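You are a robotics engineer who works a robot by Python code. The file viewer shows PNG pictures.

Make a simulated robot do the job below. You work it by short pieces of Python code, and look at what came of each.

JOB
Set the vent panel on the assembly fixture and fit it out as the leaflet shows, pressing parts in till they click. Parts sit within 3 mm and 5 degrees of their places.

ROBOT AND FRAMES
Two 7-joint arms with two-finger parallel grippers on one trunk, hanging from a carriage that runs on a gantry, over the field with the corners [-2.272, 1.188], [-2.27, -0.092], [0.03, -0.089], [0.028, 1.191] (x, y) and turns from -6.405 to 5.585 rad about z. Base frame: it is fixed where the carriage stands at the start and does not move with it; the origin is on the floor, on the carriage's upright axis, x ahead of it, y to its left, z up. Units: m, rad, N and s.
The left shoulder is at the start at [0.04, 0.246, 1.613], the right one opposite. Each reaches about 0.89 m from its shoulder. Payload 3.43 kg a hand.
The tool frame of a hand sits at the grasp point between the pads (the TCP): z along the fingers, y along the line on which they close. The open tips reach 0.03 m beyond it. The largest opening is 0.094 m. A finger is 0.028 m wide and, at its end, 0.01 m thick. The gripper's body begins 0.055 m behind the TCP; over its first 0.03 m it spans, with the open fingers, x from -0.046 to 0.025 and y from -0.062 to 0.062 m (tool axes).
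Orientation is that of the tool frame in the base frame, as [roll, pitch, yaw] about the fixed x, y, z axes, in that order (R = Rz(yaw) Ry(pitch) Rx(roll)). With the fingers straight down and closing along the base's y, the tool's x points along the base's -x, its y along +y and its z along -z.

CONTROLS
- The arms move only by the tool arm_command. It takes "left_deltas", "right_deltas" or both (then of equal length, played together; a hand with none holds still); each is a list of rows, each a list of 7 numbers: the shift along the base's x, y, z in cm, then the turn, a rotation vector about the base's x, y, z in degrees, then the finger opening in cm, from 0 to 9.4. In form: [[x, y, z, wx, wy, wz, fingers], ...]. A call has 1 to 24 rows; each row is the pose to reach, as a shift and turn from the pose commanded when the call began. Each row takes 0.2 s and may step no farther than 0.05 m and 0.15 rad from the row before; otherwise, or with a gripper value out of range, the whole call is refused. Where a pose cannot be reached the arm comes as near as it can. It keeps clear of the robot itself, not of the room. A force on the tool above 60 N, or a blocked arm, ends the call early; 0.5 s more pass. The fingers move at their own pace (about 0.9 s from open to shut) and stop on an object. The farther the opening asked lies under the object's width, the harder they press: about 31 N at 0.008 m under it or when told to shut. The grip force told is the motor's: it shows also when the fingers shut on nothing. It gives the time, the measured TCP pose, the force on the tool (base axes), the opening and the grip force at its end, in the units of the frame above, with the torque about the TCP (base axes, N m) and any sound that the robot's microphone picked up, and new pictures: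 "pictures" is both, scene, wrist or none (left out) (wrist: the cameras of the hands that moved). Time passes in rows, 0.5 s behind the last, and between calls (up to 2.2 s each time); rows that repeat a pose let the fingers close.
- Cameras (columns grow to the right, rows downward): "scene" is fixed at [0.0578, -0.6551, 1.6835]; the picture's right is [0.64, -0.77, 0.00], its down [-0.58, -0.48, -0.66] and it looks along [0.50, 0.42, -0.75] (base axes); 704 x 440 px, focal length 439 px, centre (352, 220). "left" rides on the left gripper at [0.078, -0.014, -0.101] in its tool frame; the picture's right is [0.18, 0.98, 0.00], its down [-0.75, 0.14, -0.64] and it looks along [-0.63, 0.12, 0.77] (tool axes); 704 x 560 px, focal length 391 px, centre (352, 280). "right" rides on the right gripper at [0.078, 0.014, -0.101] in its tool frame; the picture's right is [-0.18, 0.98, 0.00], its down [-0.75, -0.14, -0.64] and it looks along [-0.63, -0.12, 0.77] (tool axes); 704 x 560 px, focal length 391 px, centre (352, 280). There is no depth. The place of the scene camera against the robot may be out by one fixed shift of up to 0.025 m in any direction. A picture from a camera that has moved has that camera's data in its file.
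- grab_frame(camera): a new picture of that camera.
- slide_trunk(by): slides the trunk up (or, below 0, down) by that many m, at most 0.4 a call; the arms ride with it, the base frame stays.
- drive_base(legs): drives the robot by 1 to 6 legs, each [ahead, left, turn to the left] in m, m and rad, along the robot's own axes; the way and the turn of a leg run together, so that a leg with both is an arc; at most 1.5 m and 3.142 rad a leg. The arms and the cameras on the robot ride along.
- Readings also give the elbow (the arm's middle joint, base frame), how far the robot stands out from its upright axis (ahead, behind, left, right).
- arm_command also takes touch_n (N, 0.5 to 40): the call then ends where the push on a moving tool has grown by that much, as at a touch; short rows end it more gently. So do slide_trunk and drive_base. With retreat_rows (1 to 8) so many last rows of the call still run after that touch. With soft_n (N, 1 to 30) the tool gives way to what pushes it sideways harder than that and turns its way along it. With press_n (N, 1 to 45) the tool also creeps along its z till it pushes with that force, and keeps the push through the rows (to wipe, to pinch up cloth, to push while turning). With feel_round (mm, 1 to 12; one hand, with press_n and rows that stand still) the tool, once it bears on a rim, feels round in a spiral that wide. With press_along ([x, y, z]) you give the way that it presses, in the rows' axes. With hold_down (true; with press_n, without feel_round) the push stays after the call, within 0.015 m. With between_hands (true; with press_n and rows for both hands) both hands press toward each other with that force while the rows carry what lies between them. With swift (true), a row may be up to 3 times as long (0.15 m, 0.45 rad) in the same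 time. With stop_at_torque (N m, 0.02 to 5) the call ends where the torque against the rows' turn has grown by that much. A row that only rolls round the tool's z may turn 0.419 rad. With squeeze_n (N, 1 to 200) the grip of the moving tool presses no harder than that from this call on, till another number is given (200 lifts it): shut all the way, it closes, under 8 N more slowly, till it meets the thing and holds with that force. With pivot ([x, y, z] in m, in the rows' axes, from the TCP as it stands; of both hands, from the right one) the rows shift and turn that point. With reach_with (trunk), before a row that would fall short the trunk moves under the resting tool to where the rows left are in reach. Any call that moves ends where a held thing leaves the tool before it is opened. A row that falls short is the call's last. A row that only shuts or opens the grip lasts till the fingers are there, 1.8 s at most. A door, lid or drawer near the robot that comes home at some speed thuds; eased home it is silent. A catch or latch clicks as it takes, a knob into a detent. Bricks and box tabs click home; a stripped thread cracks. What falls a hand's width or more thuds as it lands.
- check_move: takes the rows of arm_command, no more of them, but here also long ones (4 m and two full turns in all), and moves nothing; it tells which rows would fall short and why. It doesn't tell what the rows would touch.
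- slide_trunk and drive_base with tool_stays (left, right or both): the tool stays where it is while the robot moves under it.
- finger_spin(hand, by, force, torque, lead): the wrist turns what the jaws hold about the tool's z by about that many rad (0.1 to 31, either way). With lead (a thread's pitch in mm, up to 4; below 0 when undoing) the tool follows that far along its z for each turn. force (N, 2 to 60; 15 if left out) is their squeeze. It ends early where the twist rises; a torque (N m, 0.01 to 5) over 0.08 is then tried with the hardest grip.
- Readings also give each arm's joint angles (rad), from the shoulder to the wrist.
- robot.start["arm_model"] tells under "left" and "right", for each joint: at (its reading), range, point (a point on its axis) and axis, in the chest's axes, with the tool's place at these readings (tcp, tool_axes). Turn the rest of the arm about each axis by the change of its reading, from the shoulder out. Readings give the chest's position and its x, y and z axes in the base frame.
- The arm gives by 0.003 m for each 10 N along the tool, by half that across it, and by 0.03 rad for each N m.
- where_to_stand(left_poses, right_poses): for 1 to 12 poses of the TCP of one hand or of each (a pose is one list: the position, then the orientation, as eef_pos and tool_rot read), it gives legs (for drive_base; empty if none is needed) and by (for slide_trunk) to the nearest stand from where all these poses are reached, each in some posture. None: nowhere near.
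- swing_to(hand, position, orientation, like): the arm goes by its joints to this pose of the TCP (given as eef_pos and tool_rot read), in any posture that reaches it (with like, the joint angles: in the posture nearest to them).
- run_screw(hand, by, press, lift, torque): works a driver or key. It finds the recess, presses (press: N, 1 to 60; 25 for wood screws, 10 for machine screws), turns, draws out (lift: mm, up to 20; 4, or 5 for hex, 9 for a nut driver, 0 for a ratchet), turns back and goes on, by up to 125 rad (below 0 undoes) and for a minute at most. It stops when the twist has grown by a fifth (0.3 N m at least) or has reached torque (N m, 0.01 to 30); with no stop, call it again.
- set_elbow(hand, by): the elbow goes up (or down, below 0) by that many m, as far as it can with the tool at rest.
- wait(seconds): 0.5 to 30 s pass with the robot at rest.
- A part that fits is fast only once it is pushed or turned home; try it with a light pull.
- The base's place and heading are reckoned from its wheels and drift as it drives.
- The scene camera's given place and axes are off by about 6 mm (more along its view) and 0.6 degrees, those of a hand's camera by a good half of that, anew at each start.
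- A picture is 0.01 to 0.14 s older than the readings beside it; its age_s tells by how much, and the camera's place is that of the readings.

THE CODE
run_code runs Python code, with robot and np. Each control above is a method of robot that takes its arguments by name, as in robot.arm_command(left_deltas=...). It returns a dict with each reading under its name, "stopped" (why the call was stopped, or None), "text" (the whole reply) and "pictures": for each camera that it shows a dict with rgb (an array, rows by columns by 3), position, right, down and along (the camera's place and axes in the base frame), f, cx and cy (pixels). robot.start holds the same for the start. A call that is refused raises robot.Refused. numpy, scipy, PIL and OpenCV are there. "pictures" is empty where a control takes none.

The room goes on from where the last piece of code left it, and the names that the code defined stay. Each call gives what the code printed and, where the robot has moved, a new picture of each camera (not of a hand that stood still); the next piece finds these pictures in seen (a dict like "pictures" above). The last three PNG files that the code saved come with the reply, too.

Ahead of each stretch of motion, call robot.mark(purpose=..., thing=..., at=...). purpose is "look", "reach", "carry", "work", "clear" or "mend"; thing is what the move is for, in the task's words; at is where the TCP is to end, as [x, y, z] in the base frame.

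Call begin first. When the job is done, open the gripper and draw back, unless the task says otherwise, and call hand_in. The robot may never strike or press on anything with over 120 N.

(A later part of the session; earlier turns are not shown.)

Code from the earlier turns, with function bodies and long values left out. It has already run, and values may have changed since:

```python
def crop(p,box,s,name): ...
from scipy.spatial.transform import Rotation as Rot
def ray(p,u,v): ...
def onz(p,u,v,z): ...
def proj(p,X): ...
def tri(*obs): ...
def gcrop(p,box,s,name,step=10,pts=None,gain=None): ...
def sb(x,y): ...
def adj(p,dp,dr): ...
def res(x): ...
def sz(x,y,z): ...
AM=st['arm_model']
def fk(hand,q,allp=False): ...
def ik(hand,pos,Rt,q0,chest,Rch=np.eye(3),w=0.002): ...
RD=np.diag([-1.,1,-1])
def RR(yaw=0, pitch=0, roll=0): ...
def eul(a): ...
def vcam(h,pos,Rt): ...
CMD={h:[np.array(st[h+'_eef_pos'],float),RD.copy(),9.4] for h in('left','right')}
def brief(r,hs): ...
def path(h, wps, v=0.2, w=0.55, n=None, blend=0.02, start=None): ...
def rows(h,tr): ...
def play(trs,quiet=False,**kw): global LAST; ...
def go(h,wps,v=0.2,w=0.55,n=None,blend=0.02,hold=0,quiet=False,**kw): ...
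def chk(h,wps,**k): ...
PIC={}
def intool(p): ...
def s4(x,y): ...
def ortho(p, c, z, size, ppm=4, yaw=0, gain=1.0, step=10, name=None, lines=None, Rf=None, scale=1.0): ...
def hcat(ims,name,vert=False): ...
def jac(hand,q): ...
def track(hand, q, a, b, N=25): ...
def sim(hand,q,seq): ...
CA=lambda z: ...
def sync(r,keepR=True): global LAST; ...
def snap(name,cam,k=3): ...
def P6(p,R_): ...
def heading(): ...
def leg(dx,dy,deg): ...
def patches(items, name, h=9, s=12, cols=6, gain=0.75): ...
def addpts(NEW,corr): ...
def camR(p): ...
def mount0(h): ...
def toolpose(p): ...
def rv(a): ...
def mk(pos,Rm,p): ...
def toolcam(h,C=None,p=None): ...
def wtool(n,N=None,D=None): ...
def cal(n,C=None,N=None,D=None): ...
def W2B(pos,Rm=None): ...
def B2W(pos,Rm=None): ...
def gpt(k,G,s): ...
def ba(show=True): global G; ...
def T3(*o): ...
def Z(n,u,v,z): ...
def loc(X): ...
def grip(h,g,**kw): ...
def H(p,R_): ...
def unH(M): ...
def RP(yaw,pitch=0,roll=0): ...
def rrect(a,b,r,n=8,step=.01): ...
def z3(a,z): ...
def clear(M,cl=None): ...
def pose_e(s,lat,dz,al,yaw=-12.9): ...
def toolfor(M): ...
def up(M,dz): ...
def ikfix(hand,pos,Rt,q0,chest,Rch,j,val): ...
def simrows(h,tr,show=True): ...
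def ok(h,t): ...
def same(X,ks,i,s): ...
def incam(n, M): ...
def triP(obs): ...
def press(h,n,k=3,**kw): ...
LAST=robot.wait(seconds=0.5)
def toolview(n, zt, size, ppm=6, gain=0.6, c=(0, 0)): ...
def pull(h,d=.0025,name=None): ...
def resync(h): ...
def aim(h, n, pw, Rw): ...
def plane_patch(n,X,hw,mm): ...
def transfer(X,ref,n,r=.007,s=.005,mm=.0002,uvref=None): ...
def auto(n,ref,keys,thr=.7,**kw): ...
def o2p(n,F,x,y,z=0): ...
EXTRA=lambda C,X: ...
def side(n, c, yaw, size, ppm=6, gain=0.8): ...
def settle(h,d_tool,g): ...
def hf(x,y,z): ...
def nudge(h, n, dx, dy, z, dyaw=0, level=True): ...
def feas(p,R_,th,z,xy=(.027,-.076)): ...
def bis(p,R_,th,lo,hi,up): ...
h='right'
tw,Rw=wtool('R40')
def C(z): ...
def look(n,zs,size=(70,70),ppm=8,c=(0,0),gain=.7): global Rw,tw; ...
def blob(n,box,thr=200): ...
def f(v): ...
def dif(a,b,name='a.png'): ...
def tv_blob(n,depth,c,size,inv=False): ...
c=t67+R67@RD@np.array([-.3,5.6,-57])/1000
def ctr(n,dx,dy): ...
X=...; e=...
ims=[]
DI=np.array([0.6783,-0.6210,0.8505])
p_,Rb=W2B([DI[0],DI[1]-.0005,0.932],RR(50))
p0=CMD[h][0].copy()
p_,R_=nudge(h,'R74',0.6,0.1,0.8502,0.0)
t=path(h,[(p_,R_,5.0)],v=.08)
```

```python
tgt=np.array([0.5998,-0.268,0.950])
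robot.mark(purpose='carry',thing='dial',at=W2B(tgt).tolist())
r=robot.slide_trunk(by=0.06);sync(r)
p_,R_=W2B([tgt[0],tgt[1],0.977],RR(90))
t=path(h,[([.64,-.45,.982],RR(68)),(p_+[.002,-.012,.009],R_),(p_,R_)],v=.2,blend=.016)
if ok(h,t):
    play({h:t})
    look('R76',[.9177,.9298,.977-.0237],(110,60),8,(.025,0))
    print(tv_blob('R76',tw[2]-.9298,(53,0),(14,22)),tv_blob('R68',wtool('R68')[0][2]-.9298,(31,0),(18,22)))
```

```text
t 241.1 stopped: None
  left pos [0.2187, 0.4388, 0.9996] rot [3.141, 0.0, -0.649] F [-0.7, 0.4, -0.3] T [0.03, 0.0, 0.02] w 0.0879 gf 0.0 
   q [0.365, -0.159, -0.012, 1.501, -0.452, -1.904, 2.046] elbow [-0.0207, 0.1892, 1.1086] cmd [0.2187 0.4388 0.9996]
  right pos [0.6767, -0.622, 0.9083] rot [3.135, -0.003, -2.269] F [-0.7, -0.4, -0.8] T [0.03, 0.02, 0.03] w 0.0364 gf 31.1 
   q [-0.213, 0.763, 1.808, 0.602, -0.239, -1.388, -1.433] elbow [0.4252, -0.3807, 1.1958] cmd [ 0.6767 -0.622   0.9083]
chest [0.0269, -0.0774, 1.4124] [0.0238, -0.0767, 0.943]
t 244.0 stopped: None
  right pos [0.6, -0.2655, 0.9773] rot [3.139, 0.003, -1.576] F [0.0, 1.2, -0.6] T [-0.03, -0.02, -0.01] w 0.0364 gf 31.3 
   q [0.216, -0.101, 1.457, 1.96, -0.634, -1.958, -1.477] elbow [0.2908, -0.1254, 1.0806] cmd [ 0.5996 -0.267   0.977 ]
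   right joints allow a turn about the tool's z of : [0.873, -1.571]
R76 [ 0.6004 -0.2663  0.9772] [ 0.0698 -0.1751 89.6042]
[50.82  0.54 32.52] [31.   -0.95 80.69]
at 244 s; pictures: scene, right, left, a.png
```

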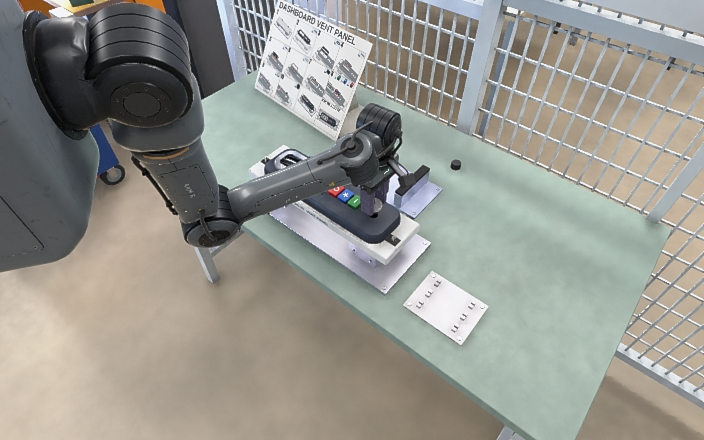

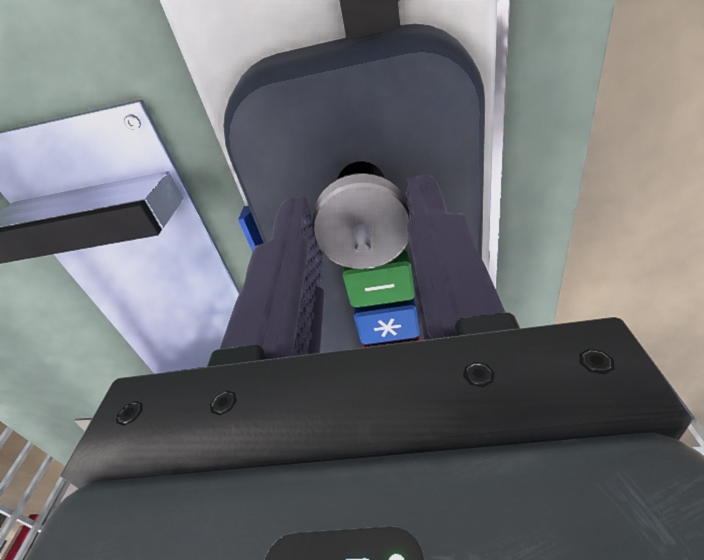

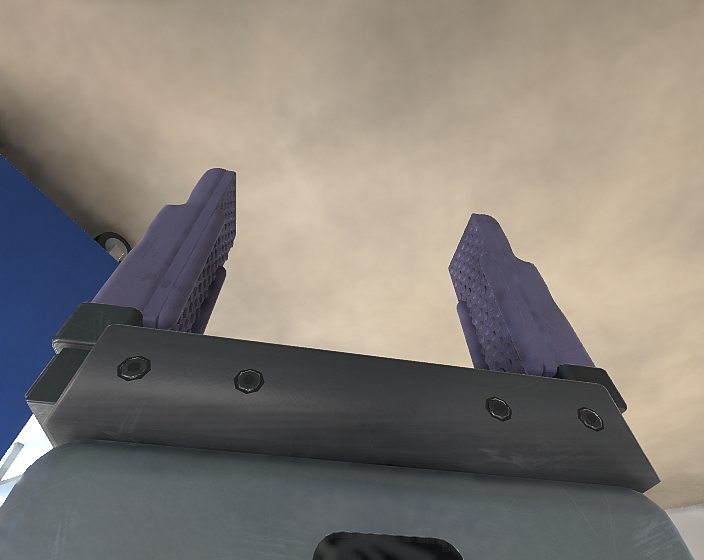

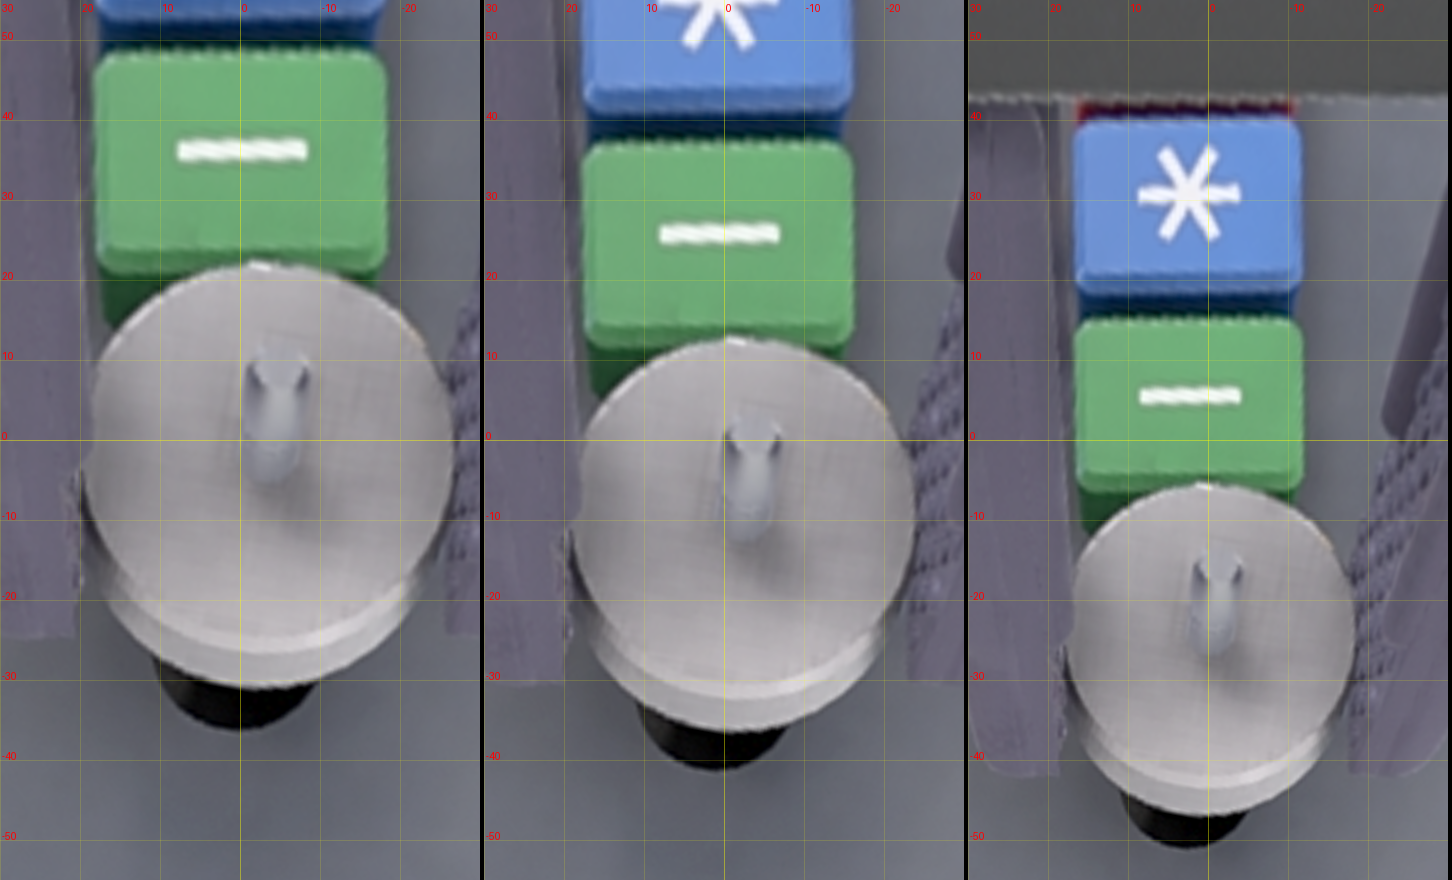

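```python
p1,R_=nudge(h,'R76',-1.3,0.5,0.972,0.0)
p2=p1.copy();p2[2]-=0.032
t=path(h,[(p1,R_),(p2,R_)],v=.024,blend=0.001)
if ok(h,t):
    r=play({h:t},touch_n=10)
    look('R77',[.9177,.9257],(110,60),8,(.025,0));dif('R76','R77','b.png')
```

```text
t 246.3 stopped: stopped in row 9 (right hand): the force on the tool changed by as much as was asked; the commanded pose now lies on the row's line, as far along as the tool got
  right pos [0.5991, -0.2666, 0.9486] rot [3.14, -0.001, -1.571] F [0.3, 1.2, 0.6] T [-0.03, 0.05, 0.01] w 0.0364 gf 31.0 
   q [0.166, -0.106, 1.438, 1.899, -0.642, -1.874, -1.44] elbow [0.2816, -0.1342, 1.0782] cmd [ 0.5991 -0.2666  0.9486]
   right joints allow a turn about the tool's z of : [1.047, -1.92]
   heard : snap
   stopped in row 9 (right hand) : the force on the tool changed by as much as was asked; the commanded pose now lies on the row's line, as far along as the tool got
R77 [ 0.5993 -0.2677  0.949 ] [ 0.0047 -0.0054 89.898 ]
at 246 s; pictures: scene, right, a.png, b.png
```

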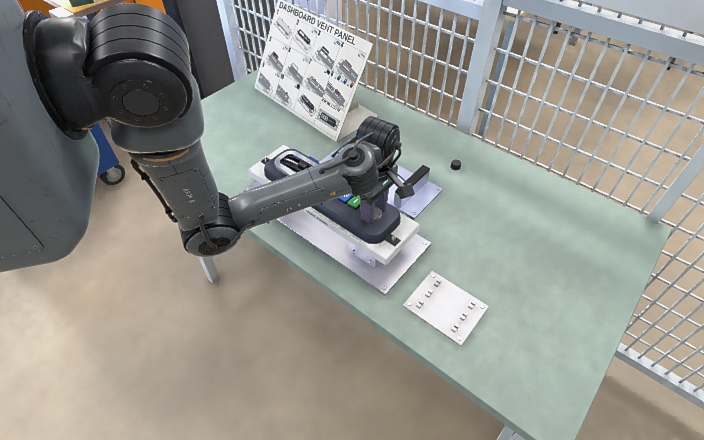

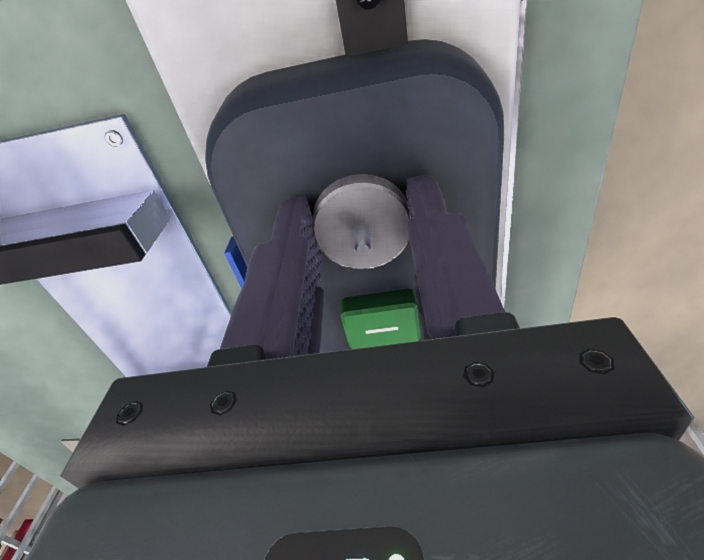

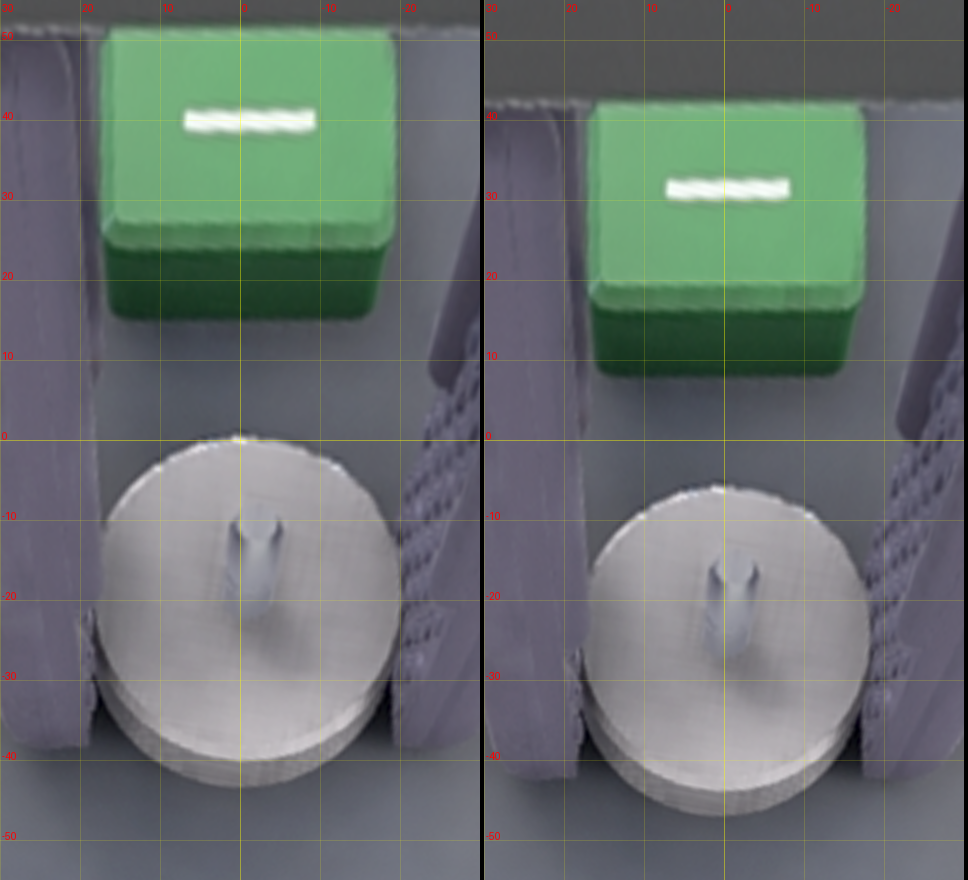

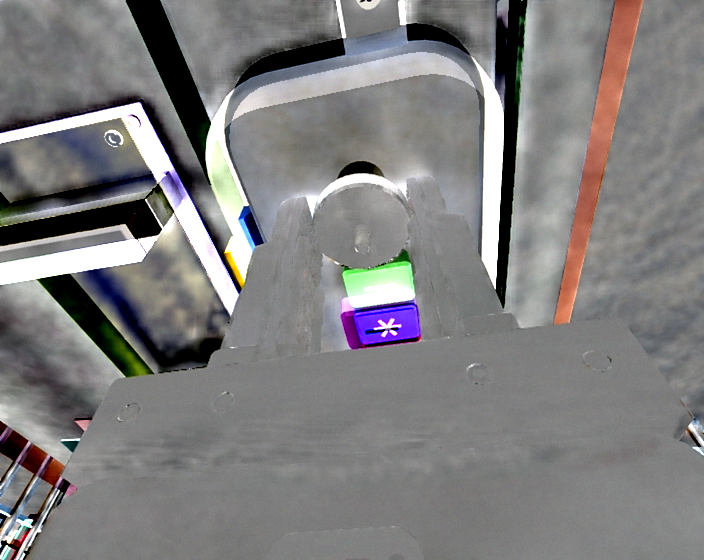

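```python
robot.mark(purpose='work',thing='dial',at=CMD[h][0].tolist())
p0=CMD[h][0].copy()
r=play({h:[(p0+[0,0,.0017],R_,0.)]})
snap('R78',h);dif('R77','R78','b.png')
if not r.get('heard'):
    r=play({h:[(p0+[0,0,-.0012],R_,0.)]})
    if not r.get('heard'):
        robot.mark(purpose='clear',thing='dial',at=(CMD[h][0]+[0,0,.03]).tolist())
        r=grip(h,4.8);resync(h);CMD[h][1]=R_.copy()
        snap('R79',h)
snap('S14','scene')
ims=[ortho('S14',(0.983,-0.275),0.818,(70,70),6,0,.7)]+[ortho(n,(0.983,-0.275),0.818,(70,70),6,0,.6) for n in ('L4','L5')]
hcat(ims,'a.png')
```

```text
t 246.8 stopped: None
  right pos [0.5988, -0.2661, 0.9494] rot [3.14, -0.001, -1.571] F [0.7, 1.5, -2.9] T [-0.01, 0.01, -0.01] w 0.0364 gf 30.9 
   q [0.166, -0.105, 1.438, 1.901, -0.642, -1.876, -1.442] elbow [0.282, -0.1368, 1.0768] cmd [ 0.5991 -0.2666  0.9503]
   right joints allow a turn about the tool's z of : [1.047, -1.745]
t 247.3 stopped: None
  right pos [0.5993, -0.2679, 0.9493] rot [3.14, -0.001, -1.571] F [0.2, 0.9, 1.4] T [-0.01, 0.08, -0.02] w 0.0364 gf 30.7 
   q [0.166, -0.106, 1.438, 1.899, -0.642, -1.874, -1.44] elbow [0.2805, -0.139, 1.0785] cmd [ 0.5991 -0.2666  0.9474]
   right joints allow a turn about the tool's z of : [1.047, -1.92]
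t 248.1 stopped: None
  right pos [0.6002, -0.2669, 0.9478] rot [3.14, -0.001, -1.571] F [0.5, -0.5, 0.7] T [0.02, -0.02, -0.01] w 0.0481 gf 0.0 
   q [0.164, -0.106, 1.436, 1.897, -0.642, -1.873, -1.438] elbow [0.2805, -0.1374, 1.0793] cmd [ 0.5991 -0.2666  0.9474]
   left_mean force : [0.09, 0.02, -0.06]
   right_mean force : [-0.6, 0.59, 1.81]
   right joints allow a turn about the tool's z of : [1.047, -1.92]
at 248 s; pictures: scene, right, b.png, a.png
```

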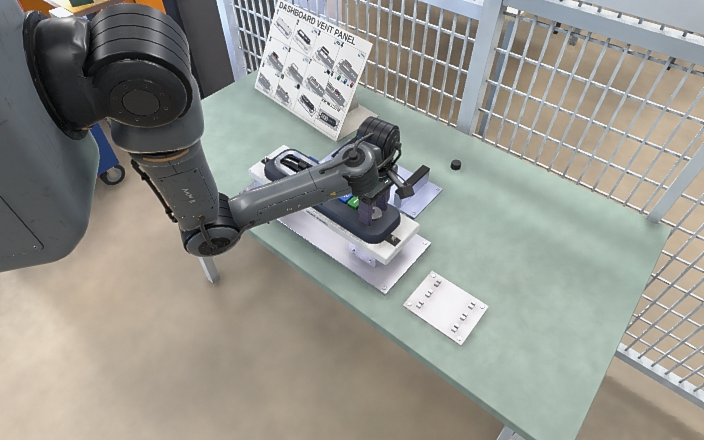

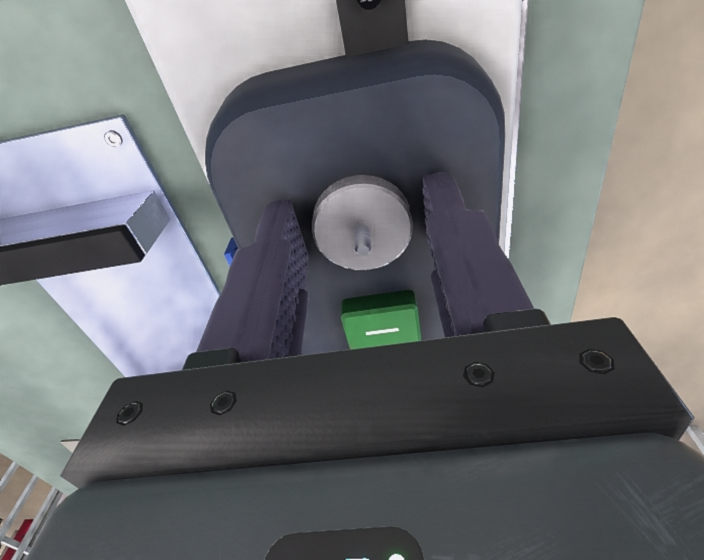

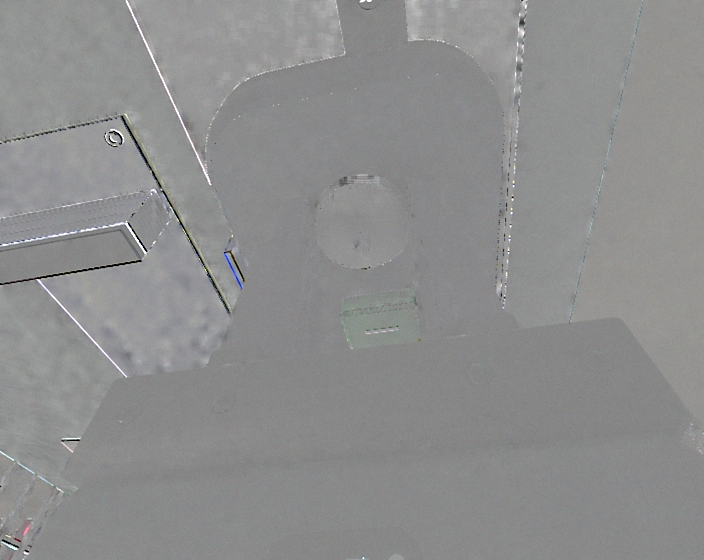

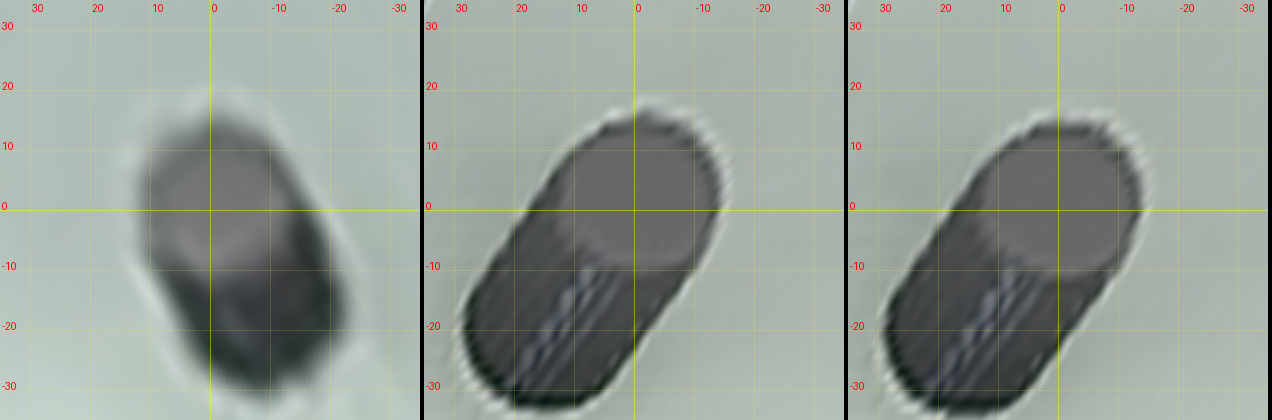

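```python
KN=np.array([0.984,-0.2755,0.810]);th=np.degrees(heading())
def ktcp(k,Rk,d=0.021):return np.array(k)-Rk[:,2]*d
for tilt in (12,15,18,20,22,25,28,32,36):
    Rk=RR(-8,tilt);p=ktcp(KN+[0,0,.003],Rk)
    zs=[z for z in np.arange(1.04,1.46,.02) if feas(p,Rk,th,z)]
    print(tilt,p.round(3),(round(min(zs),2),round(max(zs),2)) if zs else None)
s=cal('S14');print('cart wheel',onz(s,113,181,0.0))
snap('L42','left');l=cal('L42');print(onz(l,55,258,0.05),tri((s,113,174),(l,53,247)))
print(AM['right']['range'],AM['right']['point'])
```

```text
12 [ 0.98  -0.275  0.834] (np.float64(1.04), np.float64(1.12))
15 [ 0.979 -0.275  0.833] (np.float64(1.04), np.float64(1.16))
18 [ 0.978 -0.275  0.833] (np.float64(1.04), np.float64(1.2))
20 [ 0.977 -0.275  0.833] (np.float64(1.04), np.float64(1.22))
22 [ 0.976 -0.274  0.832] (np.float64(1.04), np.float64(1.24))
25 [ 0.975 -0.274  0.832] (np.float64(1.04), np.float64(1.26))
28 [ 0.974 -0.274  0.832] (np.float64(1.04), np.float64(1.28))
32 [ 0.973 -0.274  0.831] (np.float64(1.04), np.float64(1.3))
36 [ 0.972 -0.274  0.83 ] (np.float64(1.04), np.float64(1.32))
cart wheel [0.5458 1.4439 0.    ]
[0.0396 1.6313 0.05  ] (array([0.2895, 0.4456, 0.9362]), [array([-30.5, -27.6]), array([ 190.9, -212. ])])
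[[-1.15192, 2.96706], [-0.40143, 2.56563], [-2.56563, 2.56563], [0.03491, 2.51327], [-1.46608, 1.46608], [-2.00713, 2.00713], [-3.00197, 3.00197]] [[0.04, -0.1732, 0.0], [0.04, -0.2462, 0.0], [-0.0055, -0.2407, -0.0907], [-0.084, -0.2315, -0.3165], [0.1981, -0.268, -0.3032], [0.2744, -0.28, -0.2911], [0.2744, -0.28, -0.3461]]
at 248 s; pictures: none, as the robot has not moved
```

```python
gcrop(PIC['S14'],(380,150,470,225),12,'a.png',gain=.7)
gcrop(PIC['R62'],(0,90,160,200),6,'b.png',gain=.7)
gcrop(PIC['S12'],(380,150,470,225),12,'c.png',gain=.7)
```

```text
at 248 s; pictures: a.png, b.png, c.png
```

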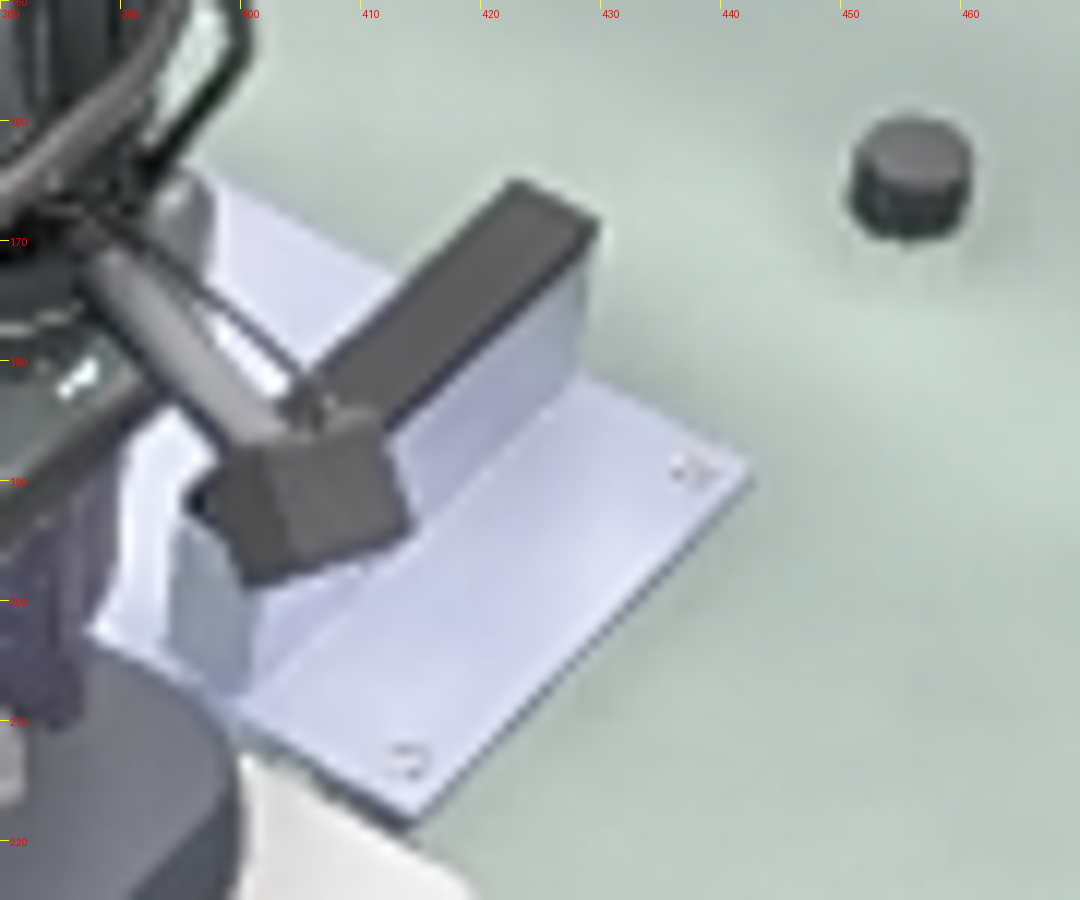

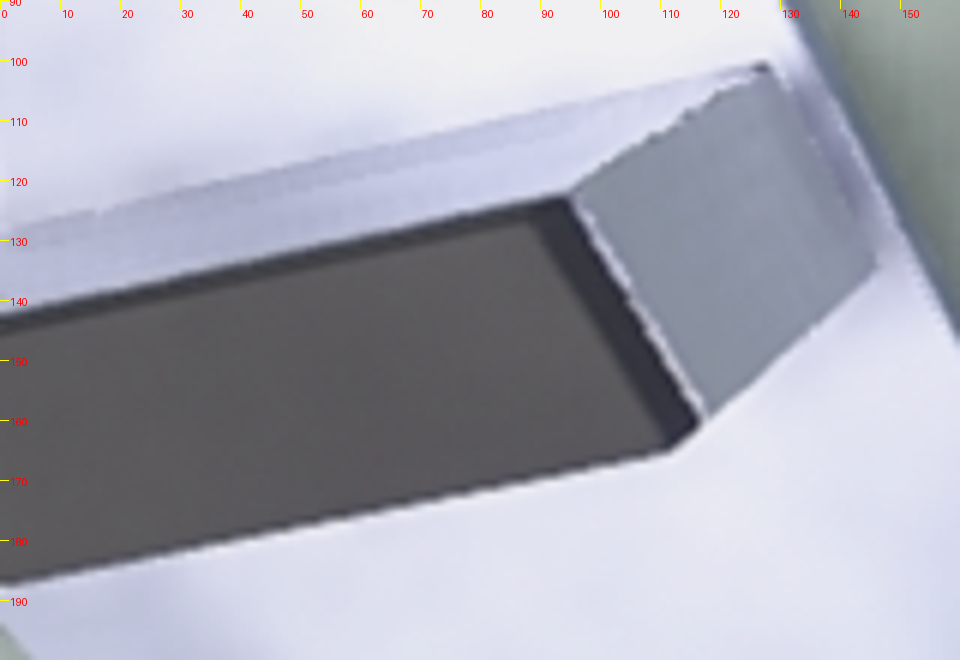

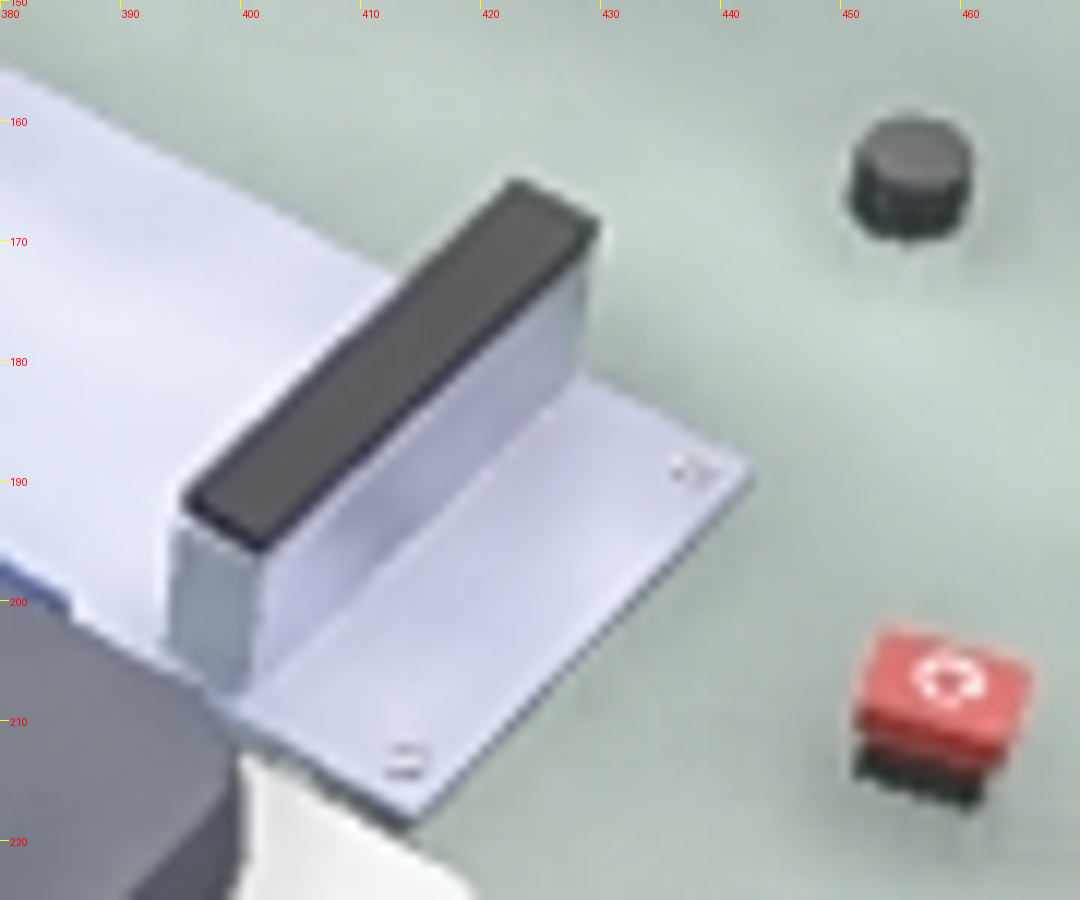

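```python
s=cal('S12');X,e=tri((s,401.8,194.3),(cal('R62'),88.5,126.7));print(X,e,onz(s,430,168.3,X[2]),onz(s,423,164.7,X[2]))
print('cam in scene',proj(s,cal('R79')['position']))
c=np.array(LAST['chest position'])
for ya,tilt in ((-8,22),(5,22),(10,23),(15,23),(20,24)):
    Rk=RR(ya,tilt);p=ktcp([KN[0],KN[1],0.8135],Rk,.024)
    zs=[z for z in np.arange(1.14,1.34,.01) if feas(p,Rk,th,z)]
    print(ya,tilt,p.round(3),round(max(zs),2),'cam',(p+Rk@[.078,.014,-.101]).round(3),'body low',(p+Rk@[.025,0,-.055]).round(3),'tip corner',(p+Rk@[.014,0,.03]).round(4))
Rk=RR(10,23);p=ktcp([KN[0],KN[1],0.8135],Rk,.024)
q=np.array(LAST['right_joint angles'])
for ya in (10,30,50):
  Rp=RR(ya,23);pp=ktcp([.6,-.267,.9257+.0135],Rp,.024);print(ya)
  q2=sim('right',q,[(CMD[h][0],CMD[h][1],C(c[2]),th),(CMD[h][0]+[0,0,.032],CMD[h][1],C(c[2]),th),(p+[-.01,0,.21],Rk,C(c[2]),th),(p+[-.01,0,.025],Rk,C(c[2]-.185),th),(p,Rk,C(c[2]-.185),th),(p+[0,0,.17],Rk,C(c[2]-.015),th),(pp+[0,0,.03],Rp,C(c[2]-.015),th),(pp,Rp,C(c[2]-.015),th)])
```

```text
[ 0.7376 -0.2532  0.8665] [array([-0.1,  0.1]), array([-0.5, -0. ])] [ 0.8663 -0.2547  0.8665] [ 0.8662 -0.2321  0.8665]
cam in scene [404.3324 192.6262]
-8 22 [ 0.975 -0.274  0.836] 1.25 cam [ 0.868 -0.245  0.9  ] body low [ 0.932 -0.268  0.877] tip corner [ 0.9734 -0.274   0.8027]
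5 22 [ 0.975 -0.276  0.836] 1.25 cam [ 0.864 -0.272  0.9  ] body low [ 0.931 -0.28   0.877] tip corner [ 0.9733 -0.2764  0.8027]
10 23 [ 0.975 -0.277  0.836] 1.25 cam [ 0.863 -0.283  0.898] body low [ 0.931 -0.285  0.876] tip corner [ 0.9736 -0.2773  0.8025]
15 23 [ 0.975 -0.278  0.836] 1.24 cam [ 0.864 -0.293  0.898] body low [ 0.932 -0.289  0.876] tip corner [ 0.9738 -0.2782  0.8025]
20 24 [ 0.975 -0.279  0.835] 1.24 cam [ 0.864 -0.304  0.896] body low [ 0.932 -0.294  0.876] tip corner [ 0.9743 -0.279   0.8023]
10
[ 0.6   -0.267  0.98 ] 1.4124 54.21988923102523 [ 0.22 -0.1   1.46  1.97 -0.63 -1.96 -1.49] err 0.000 elbow(chest) [ 0.116 -0.242 -0.332]
[ 0.965 -0.277  1.046] 1.4124 54.21988923102523 [ 0.61  0.74  0.99  0.72  0.06 -1.26 -0.46] err 0.000 elbow(chest) [ 0.186 -0.494 -0.181]
[ 0.965 -0.277  0.861] 1.2274 54.21988923102523 [ 0.61  0.74  0.99  0.72  0.06 -1.26 -0.46] err 0.000 elbow(chest) [ 0.186 -0.494 -0.181]
[ 0.975 -0.277  0.836] 1.2274 54.21988923102523 [ 0.67  0.81  0.95  0.5   0.04 -1.12 -0.46] err 0.000 elbow(chest) [ 0.187 -0.51  -0.157]
[ 0.975 -0.277  1.006] 1.3974000000000002 54.21988923102523 [ 0.67  0.81  0.95  0.5   0.04 -1.12 -0.46] err 0.000 elbow(chest) [ 0.187 -0.51  -0.157]
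[ 0.591 -0.269  0.991] 1.3974000000000002 54.21988923102523 [ 0.26 -0.33  1.51  2.23  0.   -1.62 -0.79] err 0.000 elbow(chest) [ 0.127 -0.165 -0.319]
[ 0.591 -0.269  0.961] 1.3974000000000002 54.21988923102523 [ 0.29 -0.35  1.56  2.16  0.01 -1.53 -0.83] err 0.000 elbow(chest) [ 0.134 -0.159 -0.315]
30
[ 0.6   -0.267  0.98 ] 1.4124 54.21988923102523 [ 0.22 -0.1   1.46  1.97 -0.63 -1.96 -1.49] err 0.000 elbow(chest) [ 0.116 -0.242 -0.332]
[ 0.965 -0.277  1.046] 1.4124 54.21988923102523 [ 0.61  0.74  0.99  0.72  0.06 -1.26 -0.46] err 0.000 elbow(chest) [ 0.186 -0.494 -0.181]
[ 0.965 -0.277  0.861] 1.2274 54.21988923102523 [ 0.61  0.74  0.99  0.72  0.06 -1.26 -0.46] err 0.000 elbow(chest) [ 0.186 -0.494 -0.181]
[ 0.975 -0.277  0.836] 1.2274 54.21988923102523 [ 0.67  0.81  0.95  0.5   0.04 -1.12 -0.46] err 0.000 elbow(chest) [ 0.187 -0.51  -0.157]
[ 0.975 -0.277  1.006] 1.3974000000000002 54.21988923102523 [ 0.67  0.81  0.95  0.5   0.04 -1.12 -0.46] err 0.000 elbow(chest) [ 0.187 -0.51  -0.157]
[ 0.592 -0.272  0.991] 1.3974000000000002 54.21988923102523 [ 0.5  -0.23  1.78  2.18 -0.23 -1.77 -1.17] err 0.000 elbow(chest) [ 0.195 -0.198 -0.299]
[ 0.592 -0.272  0.961] 1.3974000000000002 54.21988923102523 [ 0.49 -0.25  1.81  2.11 -0.23 -1.69 -1.19] err 0.000 elbow(chest) [ 0.193 -0.193 -0.299]
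50
[ 0.6   -0.267  0.98 ] 1.4124 54.21988923102523 [ 0.22 -0.1   1.46  1.97 -0.63 -1.96 -1.49] err 0.000 elbow(chest) [ 0.116 -0.242 -0.332]
[ 0.965 -0.277  1.046] 1.4124 54.21988923102523 [ 0.61  0.74  0.99  0.72  0.06 -1.26 -0.46] err 0.000 elbow(chest) [ 0.186 -0.494 -0.181]
[ 0.965 -0.277  0.861] 1.2274 54.21988923102523 [ 0.61  0.74  0.99  0.72  0.06 -1.26 -0.46] err 0.000 elbow(chest) [ 0.186 -0.494 -0.181]
[ 0.975 -0.277  0.836] 1.2274 54.21988923102523 [ 0.67  0.81  0.95  0.5   0.04 -1.12 -0.46] err 0.000 elbow(chest) [ 0.187 -0.51  -0.157]
[ 0.975 -0.277  1.006] 1.3974000000000002 54.21988923102523 [ 0.67  0.81  0.95  0.5   0.04 -1.12 -0.46] err 0.000 elbow(chest) [ 0.187 -0.51  -0.157]
[ 0.594 -0.274  0.991] 1.3974000000000002 54.21988923102523 [ 0.6  -0.11  1.9   2.1  -0.42 -1.93 -1.44] err 0.000 elbow(chest) [ 0.224 -0.24  -0.286]
[ 0.594 -0.274  0.961] 1.3974000000000002 54.21988923102523 [ 0.58 -0.12  1.92  2.03 -0.43 -1.85 -1.45] err 0.000 elbow(chest) [ 0.217 -0.234 -0.29 ]
at 248 s; pictures: none, as the robot has not moved
```

```python
TILT=22;Rk=RR(15,TILT);pk=ktcp([KN[0],KN[1],0.8140],Rk,.024)
robot.mark(purpose='reach',thing='knob',at=W2B(pk).tolist())
p_,Rb=W2B(pk+[-.008,-.002,.225],Rk)
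p0=CMD[h][0].copy()
t=path(h,[(p0+[0,0,.032],CMD[h][1],4.8),([.70,-.27,.99],RR(68,6),4.6),(p_,Rb)],v=.22,blend=.008)
print([np.round(a[0],3) for a in t[:4]])
if ok(h,t):
    r=play({h:t})
    snap('R80',h);print(wtool('R80')[0])
    if not r['stopped'] and not r.get('heard'):
        hcat([ortho('R80',KN[:2],0.819,(70,70),8,15,.6)],'a.png')
```

```text
[array([ 0.6  , -0.267,  0.965]), array([ 0.613, -0.267,  0.981]), array([ 0.639, -0.268,  0.984]), array([ 0.666, -0.269,  0.987])]
t 251.7 stopped: None
  right pos [0.9654, -0.2793, 1.0611] rot [3.136, 0.386, -2.881] F [0.1, -0.5, -0.2] T [0.0, 0.04, 0.01] w 0.0451 gf 0.1 
   q [0.644, 0.782, 0.991, 0.682, 0.024, -1.299, -0.536] elbow [0.5435, -0.2211, 1.2464] cmd [ 0.9671 -0.2791  1.0613]
   right joints allow a turn about the tool's z of : [4.363, -3.491]
[ 0.9661 -0.2804  1.0612]
at 252 s; pictures: scene, right, a.png
```

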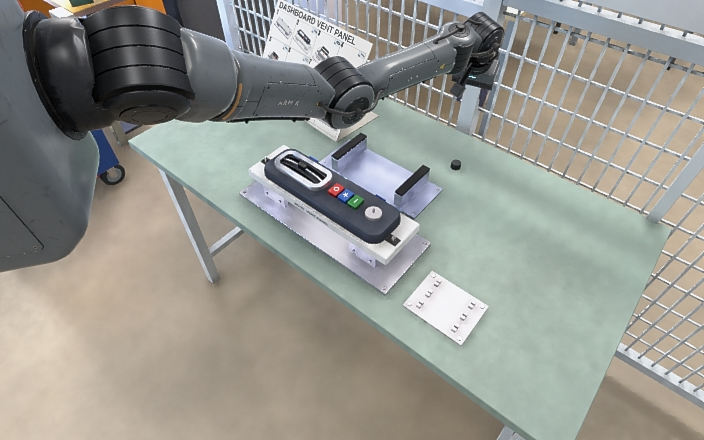

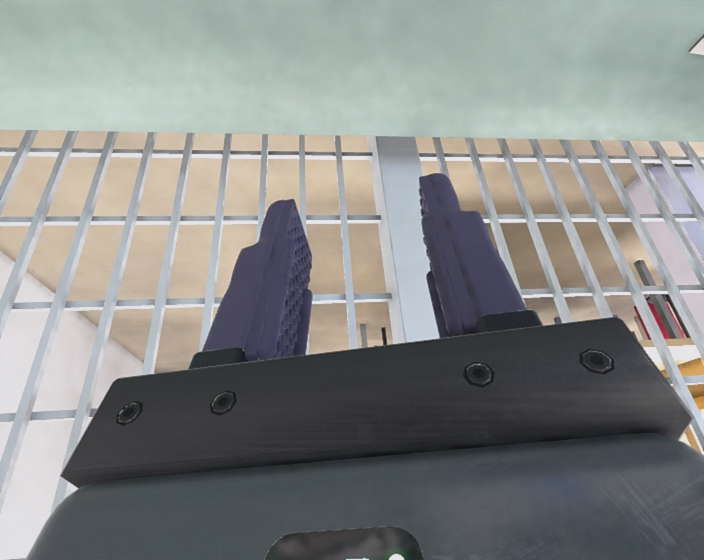

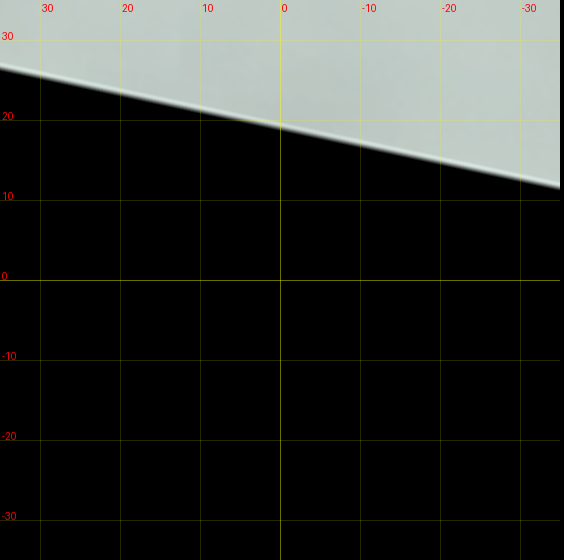

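```python
snap('S15','scene')
r=robot.slide_trunk(by=-0.192);sync(r)
snap('R81',h);tw,Rw=wtool('R81');print(tw,Rot.from_matrix(Rw@RD.T).as_euler('xyz',degrees=True))
hcat([ortho('R81',KN[:2],z,(70,70),7,15,.5) for z in (0.820,0.80)]+[ortho('S15',KN[:2],0.82,(70,70),7,15,.5)],'a.png')
```

```text
t 254.5 stopped: None
  left pos [0.2199, 0.4401, 0.8088] rot [3.141, 0.0, -0.649] F [0.1, 0.0, 0.7] T [0.01, -0.03, 0.01] w 0.0879 gf 0.0 
   q [0.367, -0.161, -0.01, 1.499, -0.457, -1.904, 2.049] elbow [-0.0199, 0.189, 0.9192] cmd [0.2199 0.4401 0.8088]
  right pos [0.9661, -0.2792, 0.8692] rot [3.139, 0.386, -2.879] F [-0.3, 0.2, 0.3] T [0.0, 0.0, 0.0] w 0.0451 gf 0.0 
   q [0.642, 0.78, 0.991, 0.686, 0.023, -1.3, -0.536] elbow [0.5463, -0.2176, 1.05] cmd [ 0.9661 -0.2792  0.8692]
chest [0.0254, -0.0771, 1.2219] [0.0239, -0.0767, 0.943]
[ 0.9666 -0.2801  0.8696] [  0.1411 -22.1315  14.9434]
at 255 s; pictures: scene, right, left, a.png
```

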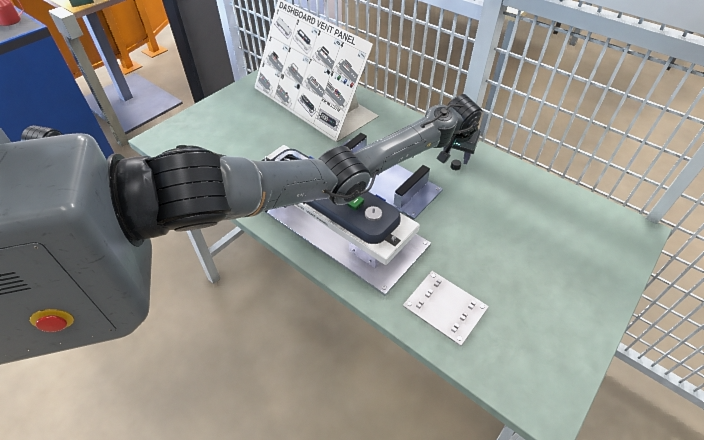

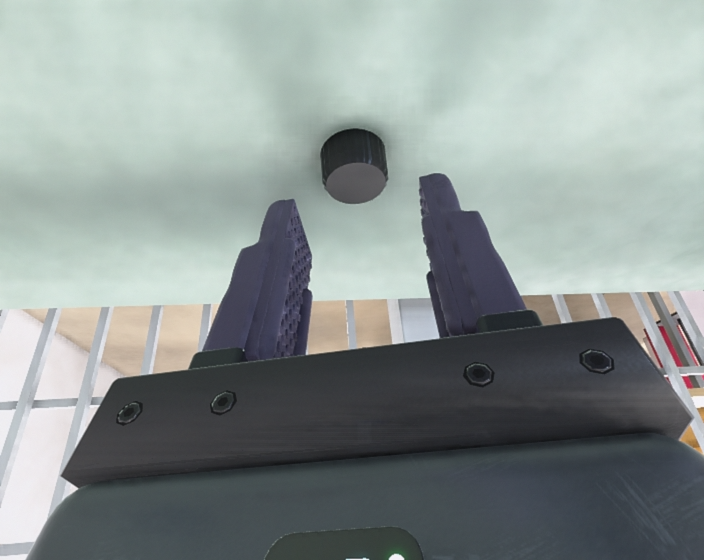

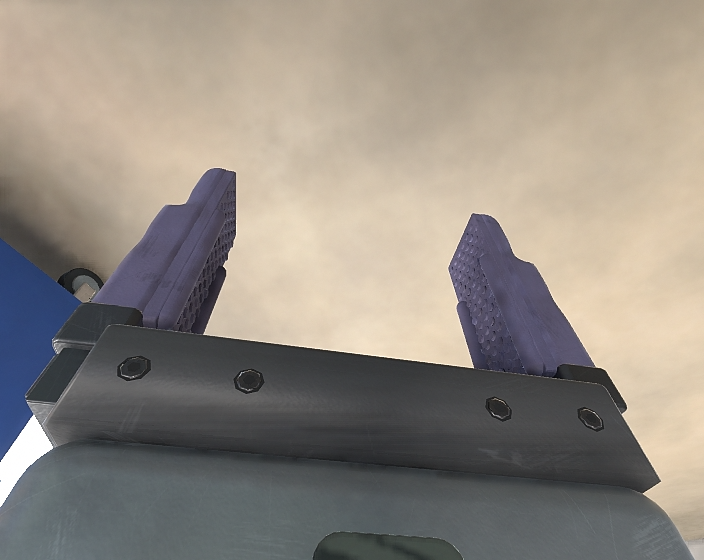

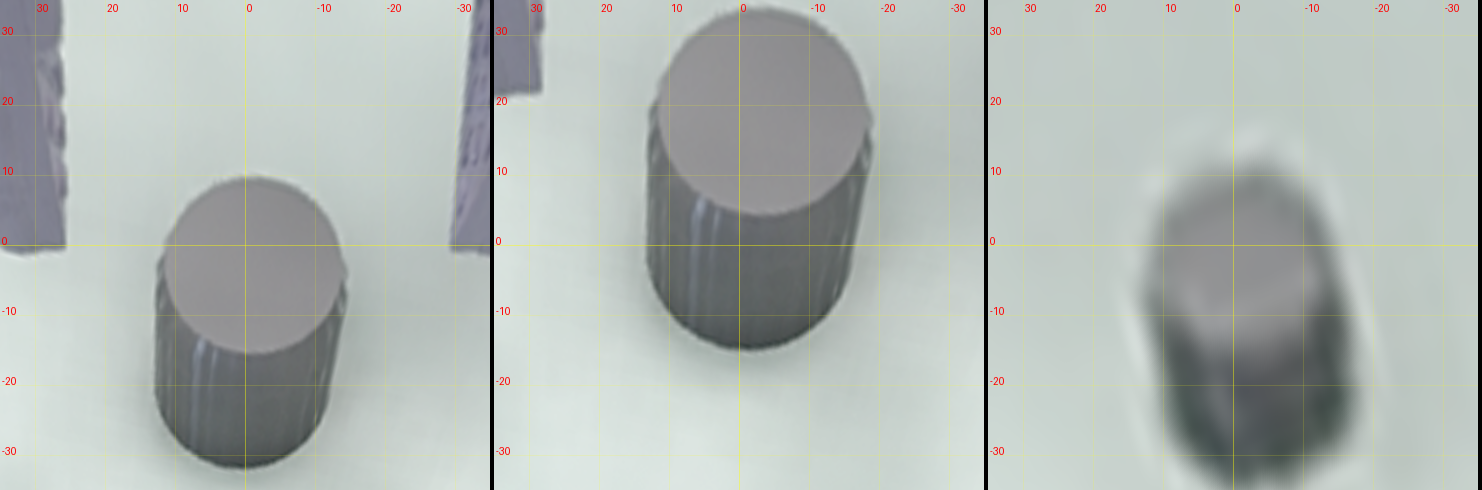

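```python
K=np.r_[KN[:2],0]+RP(15)@np.array([-.8,-1.2,0])/1000
pk=ktcp([K[0],K[1],0.8148],Rk,.024)
p_,R_=aim(h,'R81',pk,Rk)
t=path(h,[(p_,R_,4.5)],v=.08)
if ok(h,t):
    play({h:t+[(p_,R_,0.0)]})
    snap('R82',h);tw,Rw=wtool('R82');print(pk,tw,Rot.from_matrix(Rw@RD.T).as_euler('xyz',degrees=True))
    hcat([ortho('R82',K[:2],z,(70,70),8,15,.5) for z in (0.818,0.80)],'a.png')
```

```text
t 256.9 stopped: None
  right pos [0.9739, -0.2768, 0.8376] rot [-3.137, 0.381, -2.877] F [0.8, 0.5, 1.4] T [0.07, 0.01, 0.02] w 0.0284 gf 31.0 
   q [0.707, 0.853, 0.939, 0.44, 0.016, -1.138, -0.529] elbow [0.5521, -0.2299, 1.0774] cmd [ 0.9744 -0.2783  0.8366]
   right joints allow a turn about the tool's z of : [4.014, -2.967]
[ 0.9749 -0.2792  0.8371] [ 0.9744 -0.2783  0.8375] [ -0.3387 -21.9185  15.1584]
at 257 s; pictures: scene, right, a.png
```

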